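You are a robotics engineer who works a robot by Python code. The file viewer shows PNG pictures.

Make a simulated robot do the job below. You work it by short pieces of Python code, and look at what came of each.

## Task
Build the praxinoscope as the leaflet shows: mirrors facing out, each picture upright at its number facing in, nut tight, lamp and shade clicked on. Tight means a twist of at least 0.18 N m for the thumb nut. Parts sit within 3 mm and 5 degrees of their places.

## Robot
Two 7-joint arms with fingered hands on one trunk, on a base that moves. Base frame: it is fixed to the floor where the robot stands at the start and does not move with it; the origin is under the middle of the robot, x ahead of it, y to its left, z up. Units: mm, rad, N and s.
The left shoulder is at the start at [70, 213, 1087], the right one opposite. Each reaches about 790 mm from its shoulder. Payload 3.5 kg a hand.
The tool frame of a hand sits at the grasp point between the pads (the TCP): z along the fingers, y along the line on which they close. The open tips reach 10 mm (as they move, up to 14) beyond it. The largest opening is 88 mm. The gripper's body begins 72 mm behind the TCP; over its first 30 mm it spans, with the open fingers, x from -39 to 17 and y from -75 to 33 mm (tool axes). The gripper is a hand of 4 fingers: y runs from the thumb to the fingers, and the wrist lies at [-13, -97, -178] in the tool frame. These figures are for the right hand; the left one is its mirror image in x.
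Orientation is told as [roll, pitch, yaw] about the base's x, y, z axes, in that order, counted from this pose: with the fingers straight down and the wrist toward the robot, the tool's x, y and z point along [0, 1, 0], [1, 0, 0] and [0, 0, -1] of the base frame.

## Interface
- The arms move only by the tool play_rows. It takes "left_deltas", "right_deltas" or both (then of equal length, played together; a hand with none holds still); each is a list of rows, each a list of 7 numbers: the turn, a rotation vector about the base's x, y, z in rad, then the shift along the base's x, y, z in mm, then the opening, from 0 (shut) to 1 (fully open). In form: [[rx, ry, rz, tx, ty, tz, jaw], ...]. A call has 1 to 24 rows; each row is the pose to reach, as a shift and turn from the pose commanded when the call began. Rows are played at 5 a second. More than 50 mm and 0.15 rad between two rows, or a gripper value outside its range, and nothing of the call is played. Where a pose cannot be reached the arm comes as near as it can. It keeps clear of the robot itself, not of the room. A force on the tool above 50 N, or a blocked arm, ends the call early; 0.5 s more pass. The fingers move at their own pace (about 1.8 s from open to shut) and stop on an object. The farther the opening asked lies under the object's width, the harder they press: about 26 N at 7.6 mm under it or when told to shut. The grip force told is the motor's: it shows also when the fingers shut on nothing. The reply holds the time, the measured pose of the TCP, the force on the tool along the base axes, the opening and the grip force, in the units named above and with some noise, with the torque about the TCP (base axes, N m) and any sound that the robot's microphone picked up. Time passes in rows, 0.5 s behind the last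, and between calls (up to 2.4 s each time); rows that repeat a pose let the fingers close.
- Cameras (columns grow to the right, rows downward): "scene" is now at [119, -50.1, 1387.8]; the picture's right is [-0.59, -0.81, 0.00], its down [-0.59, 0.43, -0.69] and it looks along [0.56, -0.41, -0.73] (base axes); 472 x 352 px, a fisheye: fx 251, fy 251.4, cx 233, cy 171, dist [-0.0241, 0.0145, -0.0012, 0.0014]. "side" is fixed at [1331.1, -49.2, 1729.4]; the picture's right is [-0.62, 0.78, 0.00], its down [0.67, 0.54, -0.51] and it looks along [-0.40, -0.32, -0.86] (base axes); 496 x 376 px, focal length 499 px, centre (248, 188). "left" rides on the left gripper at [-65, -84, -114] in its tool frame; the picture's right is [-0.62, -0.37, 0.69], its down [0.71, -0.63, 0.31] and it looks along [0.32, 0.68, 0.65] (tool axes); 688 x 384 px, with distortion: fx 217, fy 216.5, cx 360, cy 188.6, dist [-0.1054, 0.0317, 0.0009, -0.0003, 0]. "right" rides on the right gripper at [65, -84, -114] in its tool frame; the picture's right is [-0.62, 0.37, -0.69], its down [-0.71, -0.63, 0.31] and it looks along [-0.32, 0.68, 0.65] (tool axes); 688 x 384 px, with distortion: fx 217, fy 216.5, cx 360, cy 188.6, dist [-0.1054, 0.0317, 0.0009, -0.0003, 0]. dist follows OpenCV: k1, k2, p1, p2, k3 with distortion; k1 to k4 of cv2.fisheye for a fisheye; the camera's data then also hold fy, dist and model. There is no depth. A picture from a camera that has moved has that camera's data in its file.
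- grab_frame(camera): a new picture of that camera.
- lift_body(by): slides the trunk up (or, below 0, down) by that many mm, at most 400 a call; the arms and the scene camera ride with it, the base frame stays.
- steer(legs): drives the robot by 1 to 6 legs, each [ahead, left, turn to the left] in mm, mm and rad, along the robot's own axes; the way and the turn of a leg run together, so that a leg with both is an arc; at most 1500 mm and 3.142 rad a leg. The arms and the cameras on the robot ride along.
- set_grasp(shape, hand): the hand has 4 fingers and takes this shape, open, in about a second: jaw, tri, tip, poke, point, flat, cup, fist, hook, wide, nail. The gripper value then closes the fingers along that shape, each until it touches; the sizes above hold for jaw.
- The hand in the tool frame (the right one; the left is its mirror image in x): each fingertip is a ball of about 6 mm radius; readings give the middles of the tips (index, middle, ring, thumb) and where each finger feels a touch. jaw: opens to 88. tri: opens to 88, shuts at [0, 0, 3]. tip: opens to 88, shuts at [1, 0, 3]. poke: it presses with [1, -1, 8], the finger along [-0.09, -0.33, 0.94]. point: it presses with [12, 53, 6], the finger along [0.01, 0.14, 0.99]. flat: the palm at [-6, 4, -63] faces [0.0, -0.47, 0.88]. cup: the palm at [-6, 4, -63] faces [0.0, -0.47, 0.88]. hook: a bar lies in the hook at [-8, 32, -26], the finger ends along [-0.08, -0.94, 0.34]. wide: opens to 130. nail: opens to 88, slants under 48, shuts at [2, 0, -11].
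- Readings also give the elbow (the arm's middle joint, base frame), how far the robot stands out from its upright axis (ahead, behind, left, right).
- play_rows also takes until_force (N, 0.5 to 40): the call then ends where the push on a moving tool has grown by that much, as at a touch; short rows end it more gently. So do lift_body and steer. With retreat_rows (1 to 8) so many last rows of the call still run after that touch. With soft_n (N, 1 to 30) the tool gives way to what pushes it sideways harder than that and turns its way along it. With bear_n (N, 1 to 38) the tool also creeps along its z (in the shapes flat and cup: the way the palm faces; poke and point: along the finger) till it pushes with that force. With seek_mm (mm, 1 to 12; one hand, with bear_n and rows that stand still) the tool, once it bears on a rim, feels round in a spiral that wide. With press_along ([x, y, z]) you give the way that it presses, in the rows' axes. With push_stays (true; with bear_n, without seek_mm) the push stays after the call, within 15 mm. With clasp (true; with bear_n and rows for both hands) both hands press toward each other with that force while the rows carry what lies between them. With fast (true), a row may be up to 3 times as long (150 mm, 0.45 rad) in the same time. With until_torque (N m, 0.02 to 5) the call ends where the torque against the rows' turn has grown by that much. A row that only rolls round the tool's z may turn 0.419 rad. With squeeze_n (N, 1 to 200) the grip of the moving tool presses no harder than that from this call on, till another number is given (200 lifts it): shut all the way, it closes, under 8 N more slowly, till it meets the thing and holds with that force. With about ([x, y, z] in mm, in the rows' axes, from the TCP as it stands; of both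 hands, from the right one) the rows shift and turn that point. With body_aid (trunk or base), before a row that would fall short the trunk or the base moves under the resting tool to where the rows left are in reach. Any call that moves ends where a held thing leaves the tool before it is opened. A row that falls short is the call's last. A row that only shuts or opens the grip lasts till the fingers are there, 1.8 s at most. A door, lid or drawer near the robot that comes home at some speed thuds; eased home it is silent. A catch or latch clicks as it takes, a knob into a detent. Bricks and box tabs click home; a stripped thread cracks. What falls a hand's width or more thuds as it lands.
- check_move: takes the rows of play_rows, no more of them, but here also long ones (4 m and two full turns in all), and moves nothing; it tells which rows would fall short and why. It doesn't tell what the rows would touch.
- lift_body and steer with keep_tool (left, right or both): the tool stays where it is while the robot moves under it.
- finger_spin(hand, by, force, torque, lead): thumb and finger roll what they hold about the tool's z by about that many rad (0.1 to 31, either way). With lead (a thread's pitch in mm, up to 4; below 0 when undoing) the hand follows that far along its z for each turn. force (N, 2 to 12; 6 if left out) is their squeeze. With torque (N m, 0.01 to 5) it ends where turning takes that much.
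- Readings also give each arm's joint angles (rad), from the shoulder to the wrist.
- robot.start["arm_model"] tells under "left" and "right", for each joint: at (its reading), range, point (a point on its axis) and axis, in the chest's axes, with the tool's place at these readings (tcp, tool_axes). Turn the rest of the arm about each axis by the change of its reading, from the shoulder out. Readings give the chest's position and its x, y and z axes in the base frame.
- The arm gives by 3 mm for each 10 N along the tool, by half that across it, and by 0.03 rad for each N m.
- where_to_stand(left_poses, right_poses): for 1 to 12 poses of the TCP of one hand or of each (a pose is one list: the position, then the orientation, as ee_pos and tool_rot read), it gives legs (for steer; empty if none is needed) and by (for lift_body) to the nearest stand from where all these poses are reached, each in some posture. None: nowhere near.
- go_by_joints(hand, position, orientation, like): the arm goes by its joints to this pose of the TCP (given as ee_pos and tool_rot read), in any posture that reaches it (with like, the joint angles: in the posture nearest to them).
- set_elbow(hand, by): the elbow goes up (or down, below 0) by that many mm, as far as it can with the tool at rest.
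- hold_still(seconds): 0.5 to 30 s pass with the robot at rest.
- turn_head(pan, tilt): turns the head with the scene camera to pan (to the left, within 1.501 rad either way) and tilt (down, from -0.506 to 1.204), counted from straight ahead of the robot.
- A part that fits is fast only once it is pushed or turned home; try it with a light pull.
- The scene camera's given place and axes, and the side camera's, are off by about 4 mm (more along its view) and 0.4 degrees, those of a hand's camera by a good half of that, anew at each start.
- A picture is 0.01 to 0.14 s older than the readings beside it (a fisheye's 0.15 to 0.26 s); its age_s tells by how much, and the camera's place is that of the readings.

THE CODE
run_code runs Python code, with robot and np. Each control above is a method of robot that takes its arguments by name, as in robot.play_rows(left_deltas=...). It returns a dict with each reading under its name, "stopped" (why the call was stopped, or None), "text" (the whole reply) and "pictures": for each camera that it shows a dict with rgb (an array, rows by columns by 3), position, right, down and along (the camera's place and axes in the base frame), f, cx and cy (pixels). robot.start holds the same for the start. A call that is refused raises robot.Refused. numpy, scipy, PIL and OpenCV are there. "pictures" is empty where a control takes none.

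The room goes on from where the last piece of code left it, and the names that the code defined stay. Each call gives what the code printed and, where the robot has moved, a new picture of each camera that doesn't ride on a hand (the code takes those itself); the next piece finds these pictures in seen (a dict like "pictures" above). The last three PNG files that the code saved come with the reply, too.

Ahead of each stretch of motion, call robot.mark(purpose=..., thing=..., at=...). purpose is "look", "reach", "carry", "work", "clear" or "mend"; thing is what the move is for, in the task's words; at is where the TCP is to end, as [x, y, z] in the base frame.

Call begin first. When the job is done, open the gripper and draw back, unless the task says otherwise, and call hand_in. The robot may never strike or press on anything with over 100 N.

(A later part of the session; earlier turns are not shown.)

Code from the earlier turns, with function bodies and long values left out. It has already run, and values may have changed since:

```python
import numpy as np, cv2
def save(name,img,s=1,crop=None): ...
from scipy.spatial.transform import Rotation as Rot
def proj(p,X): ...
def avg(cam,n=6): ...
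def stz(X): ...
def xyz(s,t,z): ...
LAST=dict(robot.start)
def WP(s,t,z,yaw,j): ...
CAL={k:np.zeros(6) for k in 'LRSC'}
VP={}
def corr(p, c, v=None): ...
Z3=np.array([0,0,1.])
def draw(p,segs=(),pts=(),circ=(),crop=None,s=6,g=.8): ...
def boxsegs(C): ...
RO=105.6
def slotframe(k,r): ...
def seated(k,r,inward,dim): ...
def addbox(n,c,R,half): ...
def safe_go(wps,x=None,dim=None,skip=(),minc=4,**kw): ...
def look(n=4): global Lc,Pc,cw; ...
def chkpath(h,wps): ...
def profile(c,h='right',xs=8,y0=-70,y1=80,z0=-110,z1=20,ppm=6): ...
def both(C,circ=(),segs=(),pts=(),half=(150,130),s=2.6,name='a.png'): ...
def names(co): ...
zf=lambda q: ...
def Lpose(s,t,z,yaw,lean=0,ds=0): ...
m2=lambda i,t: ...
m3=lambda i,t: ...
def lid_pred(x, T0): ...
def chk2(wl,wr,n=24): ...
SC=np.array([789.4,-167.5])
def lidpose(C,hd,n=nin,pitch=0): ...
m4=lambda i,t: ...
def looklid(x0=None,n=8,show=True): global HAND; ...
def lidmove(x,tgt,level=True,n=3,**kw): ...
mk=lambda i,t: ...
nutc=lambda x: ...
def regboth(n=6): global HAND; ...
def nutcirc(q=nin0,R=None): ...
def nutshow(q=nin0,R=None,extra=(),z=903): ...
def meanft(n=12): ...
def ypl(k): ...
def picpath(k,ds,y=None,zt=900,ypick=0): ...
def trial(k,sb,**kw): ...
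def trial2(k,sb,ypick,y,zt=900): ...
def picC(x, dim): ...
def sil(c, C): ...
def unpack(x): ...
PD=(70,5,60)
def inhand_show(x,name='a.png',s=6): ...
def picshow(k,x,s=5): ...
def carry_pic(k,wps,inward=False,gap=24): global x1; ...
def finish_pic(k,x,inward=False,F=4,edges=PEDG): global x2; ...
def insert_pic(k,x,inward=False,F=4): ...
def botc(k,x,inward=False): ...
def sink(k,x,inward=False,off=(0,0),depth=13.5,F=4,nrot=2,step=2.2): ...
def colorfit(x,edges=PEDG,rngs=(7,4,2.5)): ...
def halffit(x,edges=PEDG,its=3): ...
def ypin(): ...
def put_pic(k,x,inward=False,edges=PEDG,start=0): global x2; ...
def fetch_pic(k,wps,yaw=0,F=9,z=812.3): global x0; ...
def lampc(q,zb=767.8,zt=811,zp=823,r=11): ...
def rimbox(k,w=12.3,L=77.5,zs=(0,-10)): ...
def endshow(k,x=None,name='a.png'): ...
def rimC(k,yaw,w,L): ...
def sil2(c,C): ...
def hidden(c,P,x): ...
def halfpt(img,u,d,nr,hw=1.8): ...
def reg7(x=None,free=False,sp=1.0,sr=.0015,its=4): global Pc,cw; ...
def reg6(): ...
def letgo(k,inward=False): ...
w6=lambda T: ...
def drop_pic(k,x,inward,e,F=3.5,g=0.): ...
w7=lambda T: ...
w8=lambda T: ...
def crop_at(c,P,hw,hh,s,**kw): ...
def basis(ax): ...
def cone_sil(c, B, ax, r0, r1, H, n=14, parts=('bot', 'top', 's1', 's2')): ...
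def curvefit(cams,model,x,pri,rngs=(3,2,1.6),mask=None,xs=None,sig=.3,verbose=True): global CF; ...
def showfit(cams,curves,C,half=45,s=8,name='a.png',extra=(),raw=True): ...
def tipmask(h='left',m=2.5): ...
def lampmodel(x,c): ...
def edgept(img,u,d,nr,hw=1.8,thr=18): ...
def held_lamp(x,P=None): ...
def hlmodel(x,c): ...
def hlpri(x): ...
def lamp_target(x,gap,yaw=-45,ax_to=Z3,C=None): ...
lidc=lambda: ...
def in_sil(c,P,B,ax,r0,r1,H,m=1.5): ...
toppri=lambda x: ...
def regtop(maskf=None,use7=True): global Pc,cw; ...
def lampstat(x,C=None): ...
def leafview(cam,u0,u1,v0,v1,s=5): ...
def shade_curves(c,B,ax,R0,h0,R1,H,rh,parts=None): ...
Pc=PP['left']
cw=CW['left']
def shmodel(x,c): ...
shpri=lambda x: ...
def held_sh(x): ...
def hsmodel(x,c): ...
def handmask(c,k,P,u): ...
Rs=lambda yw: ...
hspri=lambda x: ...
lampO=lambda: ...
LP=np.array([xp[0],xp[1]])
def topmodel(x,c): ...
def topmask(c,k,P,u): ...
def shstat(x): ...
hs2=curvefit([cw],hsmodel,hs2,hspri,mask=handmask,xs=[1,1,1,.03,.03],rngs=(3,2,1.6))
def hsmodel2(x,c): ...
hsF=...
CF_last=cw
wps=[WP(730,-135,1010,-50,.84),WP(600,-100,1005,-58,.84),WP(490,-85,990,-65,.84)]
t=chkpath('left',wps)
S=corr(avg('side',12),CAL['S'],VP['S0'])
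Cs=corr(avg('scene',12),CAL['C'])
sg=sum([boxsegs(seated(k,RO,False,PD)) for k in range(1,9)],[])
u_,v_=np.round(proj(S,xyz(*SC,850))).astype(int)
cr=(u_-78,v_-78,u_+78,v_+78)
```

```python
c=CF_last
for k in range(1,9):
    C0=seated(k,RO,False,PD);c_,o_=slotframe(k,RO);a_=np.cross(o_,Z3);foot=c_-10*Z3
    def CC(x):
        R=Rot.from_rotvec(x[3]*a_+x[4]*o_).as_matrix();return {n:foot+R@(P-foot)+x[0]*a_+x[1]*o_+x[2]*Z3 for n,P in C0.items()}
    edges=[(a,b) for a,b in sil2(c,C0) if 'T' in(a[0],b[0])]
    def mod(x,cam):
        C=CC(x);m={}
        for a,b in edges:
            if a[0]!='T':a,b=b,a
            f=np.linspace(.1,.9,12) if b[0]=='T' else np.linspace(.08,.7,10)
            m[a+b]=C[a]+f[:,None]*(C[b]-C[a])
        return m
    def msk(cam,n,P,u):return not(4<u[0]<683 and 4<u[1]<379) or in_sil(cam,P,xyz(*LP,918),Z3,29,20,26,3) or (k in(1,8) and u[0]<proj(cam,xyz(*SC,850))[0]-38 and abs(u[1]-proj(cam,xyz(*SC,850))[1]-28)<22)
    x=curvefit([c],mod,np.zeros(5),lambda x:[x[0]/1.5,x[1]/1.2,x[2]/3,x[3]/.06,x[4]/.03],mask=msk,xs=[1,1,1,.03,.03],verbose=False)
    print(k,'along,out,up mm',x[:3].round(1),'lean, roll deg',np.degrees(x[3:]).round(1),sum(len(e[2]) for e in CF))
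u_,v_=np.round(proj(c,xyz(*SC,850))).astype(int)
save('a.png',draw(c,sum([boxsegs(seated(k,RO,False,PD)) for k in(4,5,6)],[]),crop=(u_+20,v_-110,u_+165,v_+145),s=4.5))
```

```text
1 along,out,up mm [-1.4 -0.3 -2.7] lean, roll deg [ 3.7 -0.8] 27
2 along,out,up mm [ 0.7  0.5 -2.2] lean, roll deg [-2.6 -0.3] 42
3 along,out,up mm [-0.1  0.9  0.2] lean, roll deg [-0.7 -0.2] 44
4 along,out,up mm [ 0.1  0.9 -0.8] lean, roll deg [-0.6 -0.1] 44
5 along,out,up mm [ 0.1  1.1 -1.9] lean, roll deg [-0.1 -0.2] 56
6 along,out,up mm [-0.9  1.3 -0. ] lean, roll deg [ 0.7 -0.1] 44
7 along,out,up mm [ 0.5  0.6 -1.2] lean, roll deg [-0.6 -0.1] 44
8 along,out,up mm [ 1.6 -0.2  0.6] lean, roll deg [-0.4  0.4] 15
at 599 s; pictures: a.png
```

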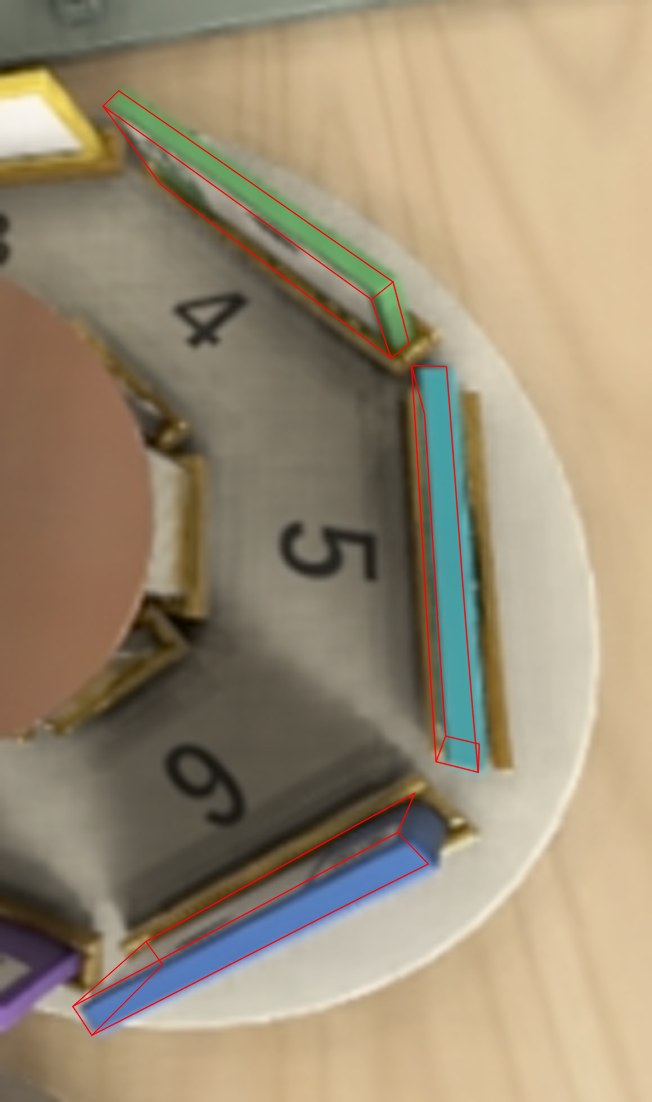

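Request:
hand_in()

```text
Handed in.
```

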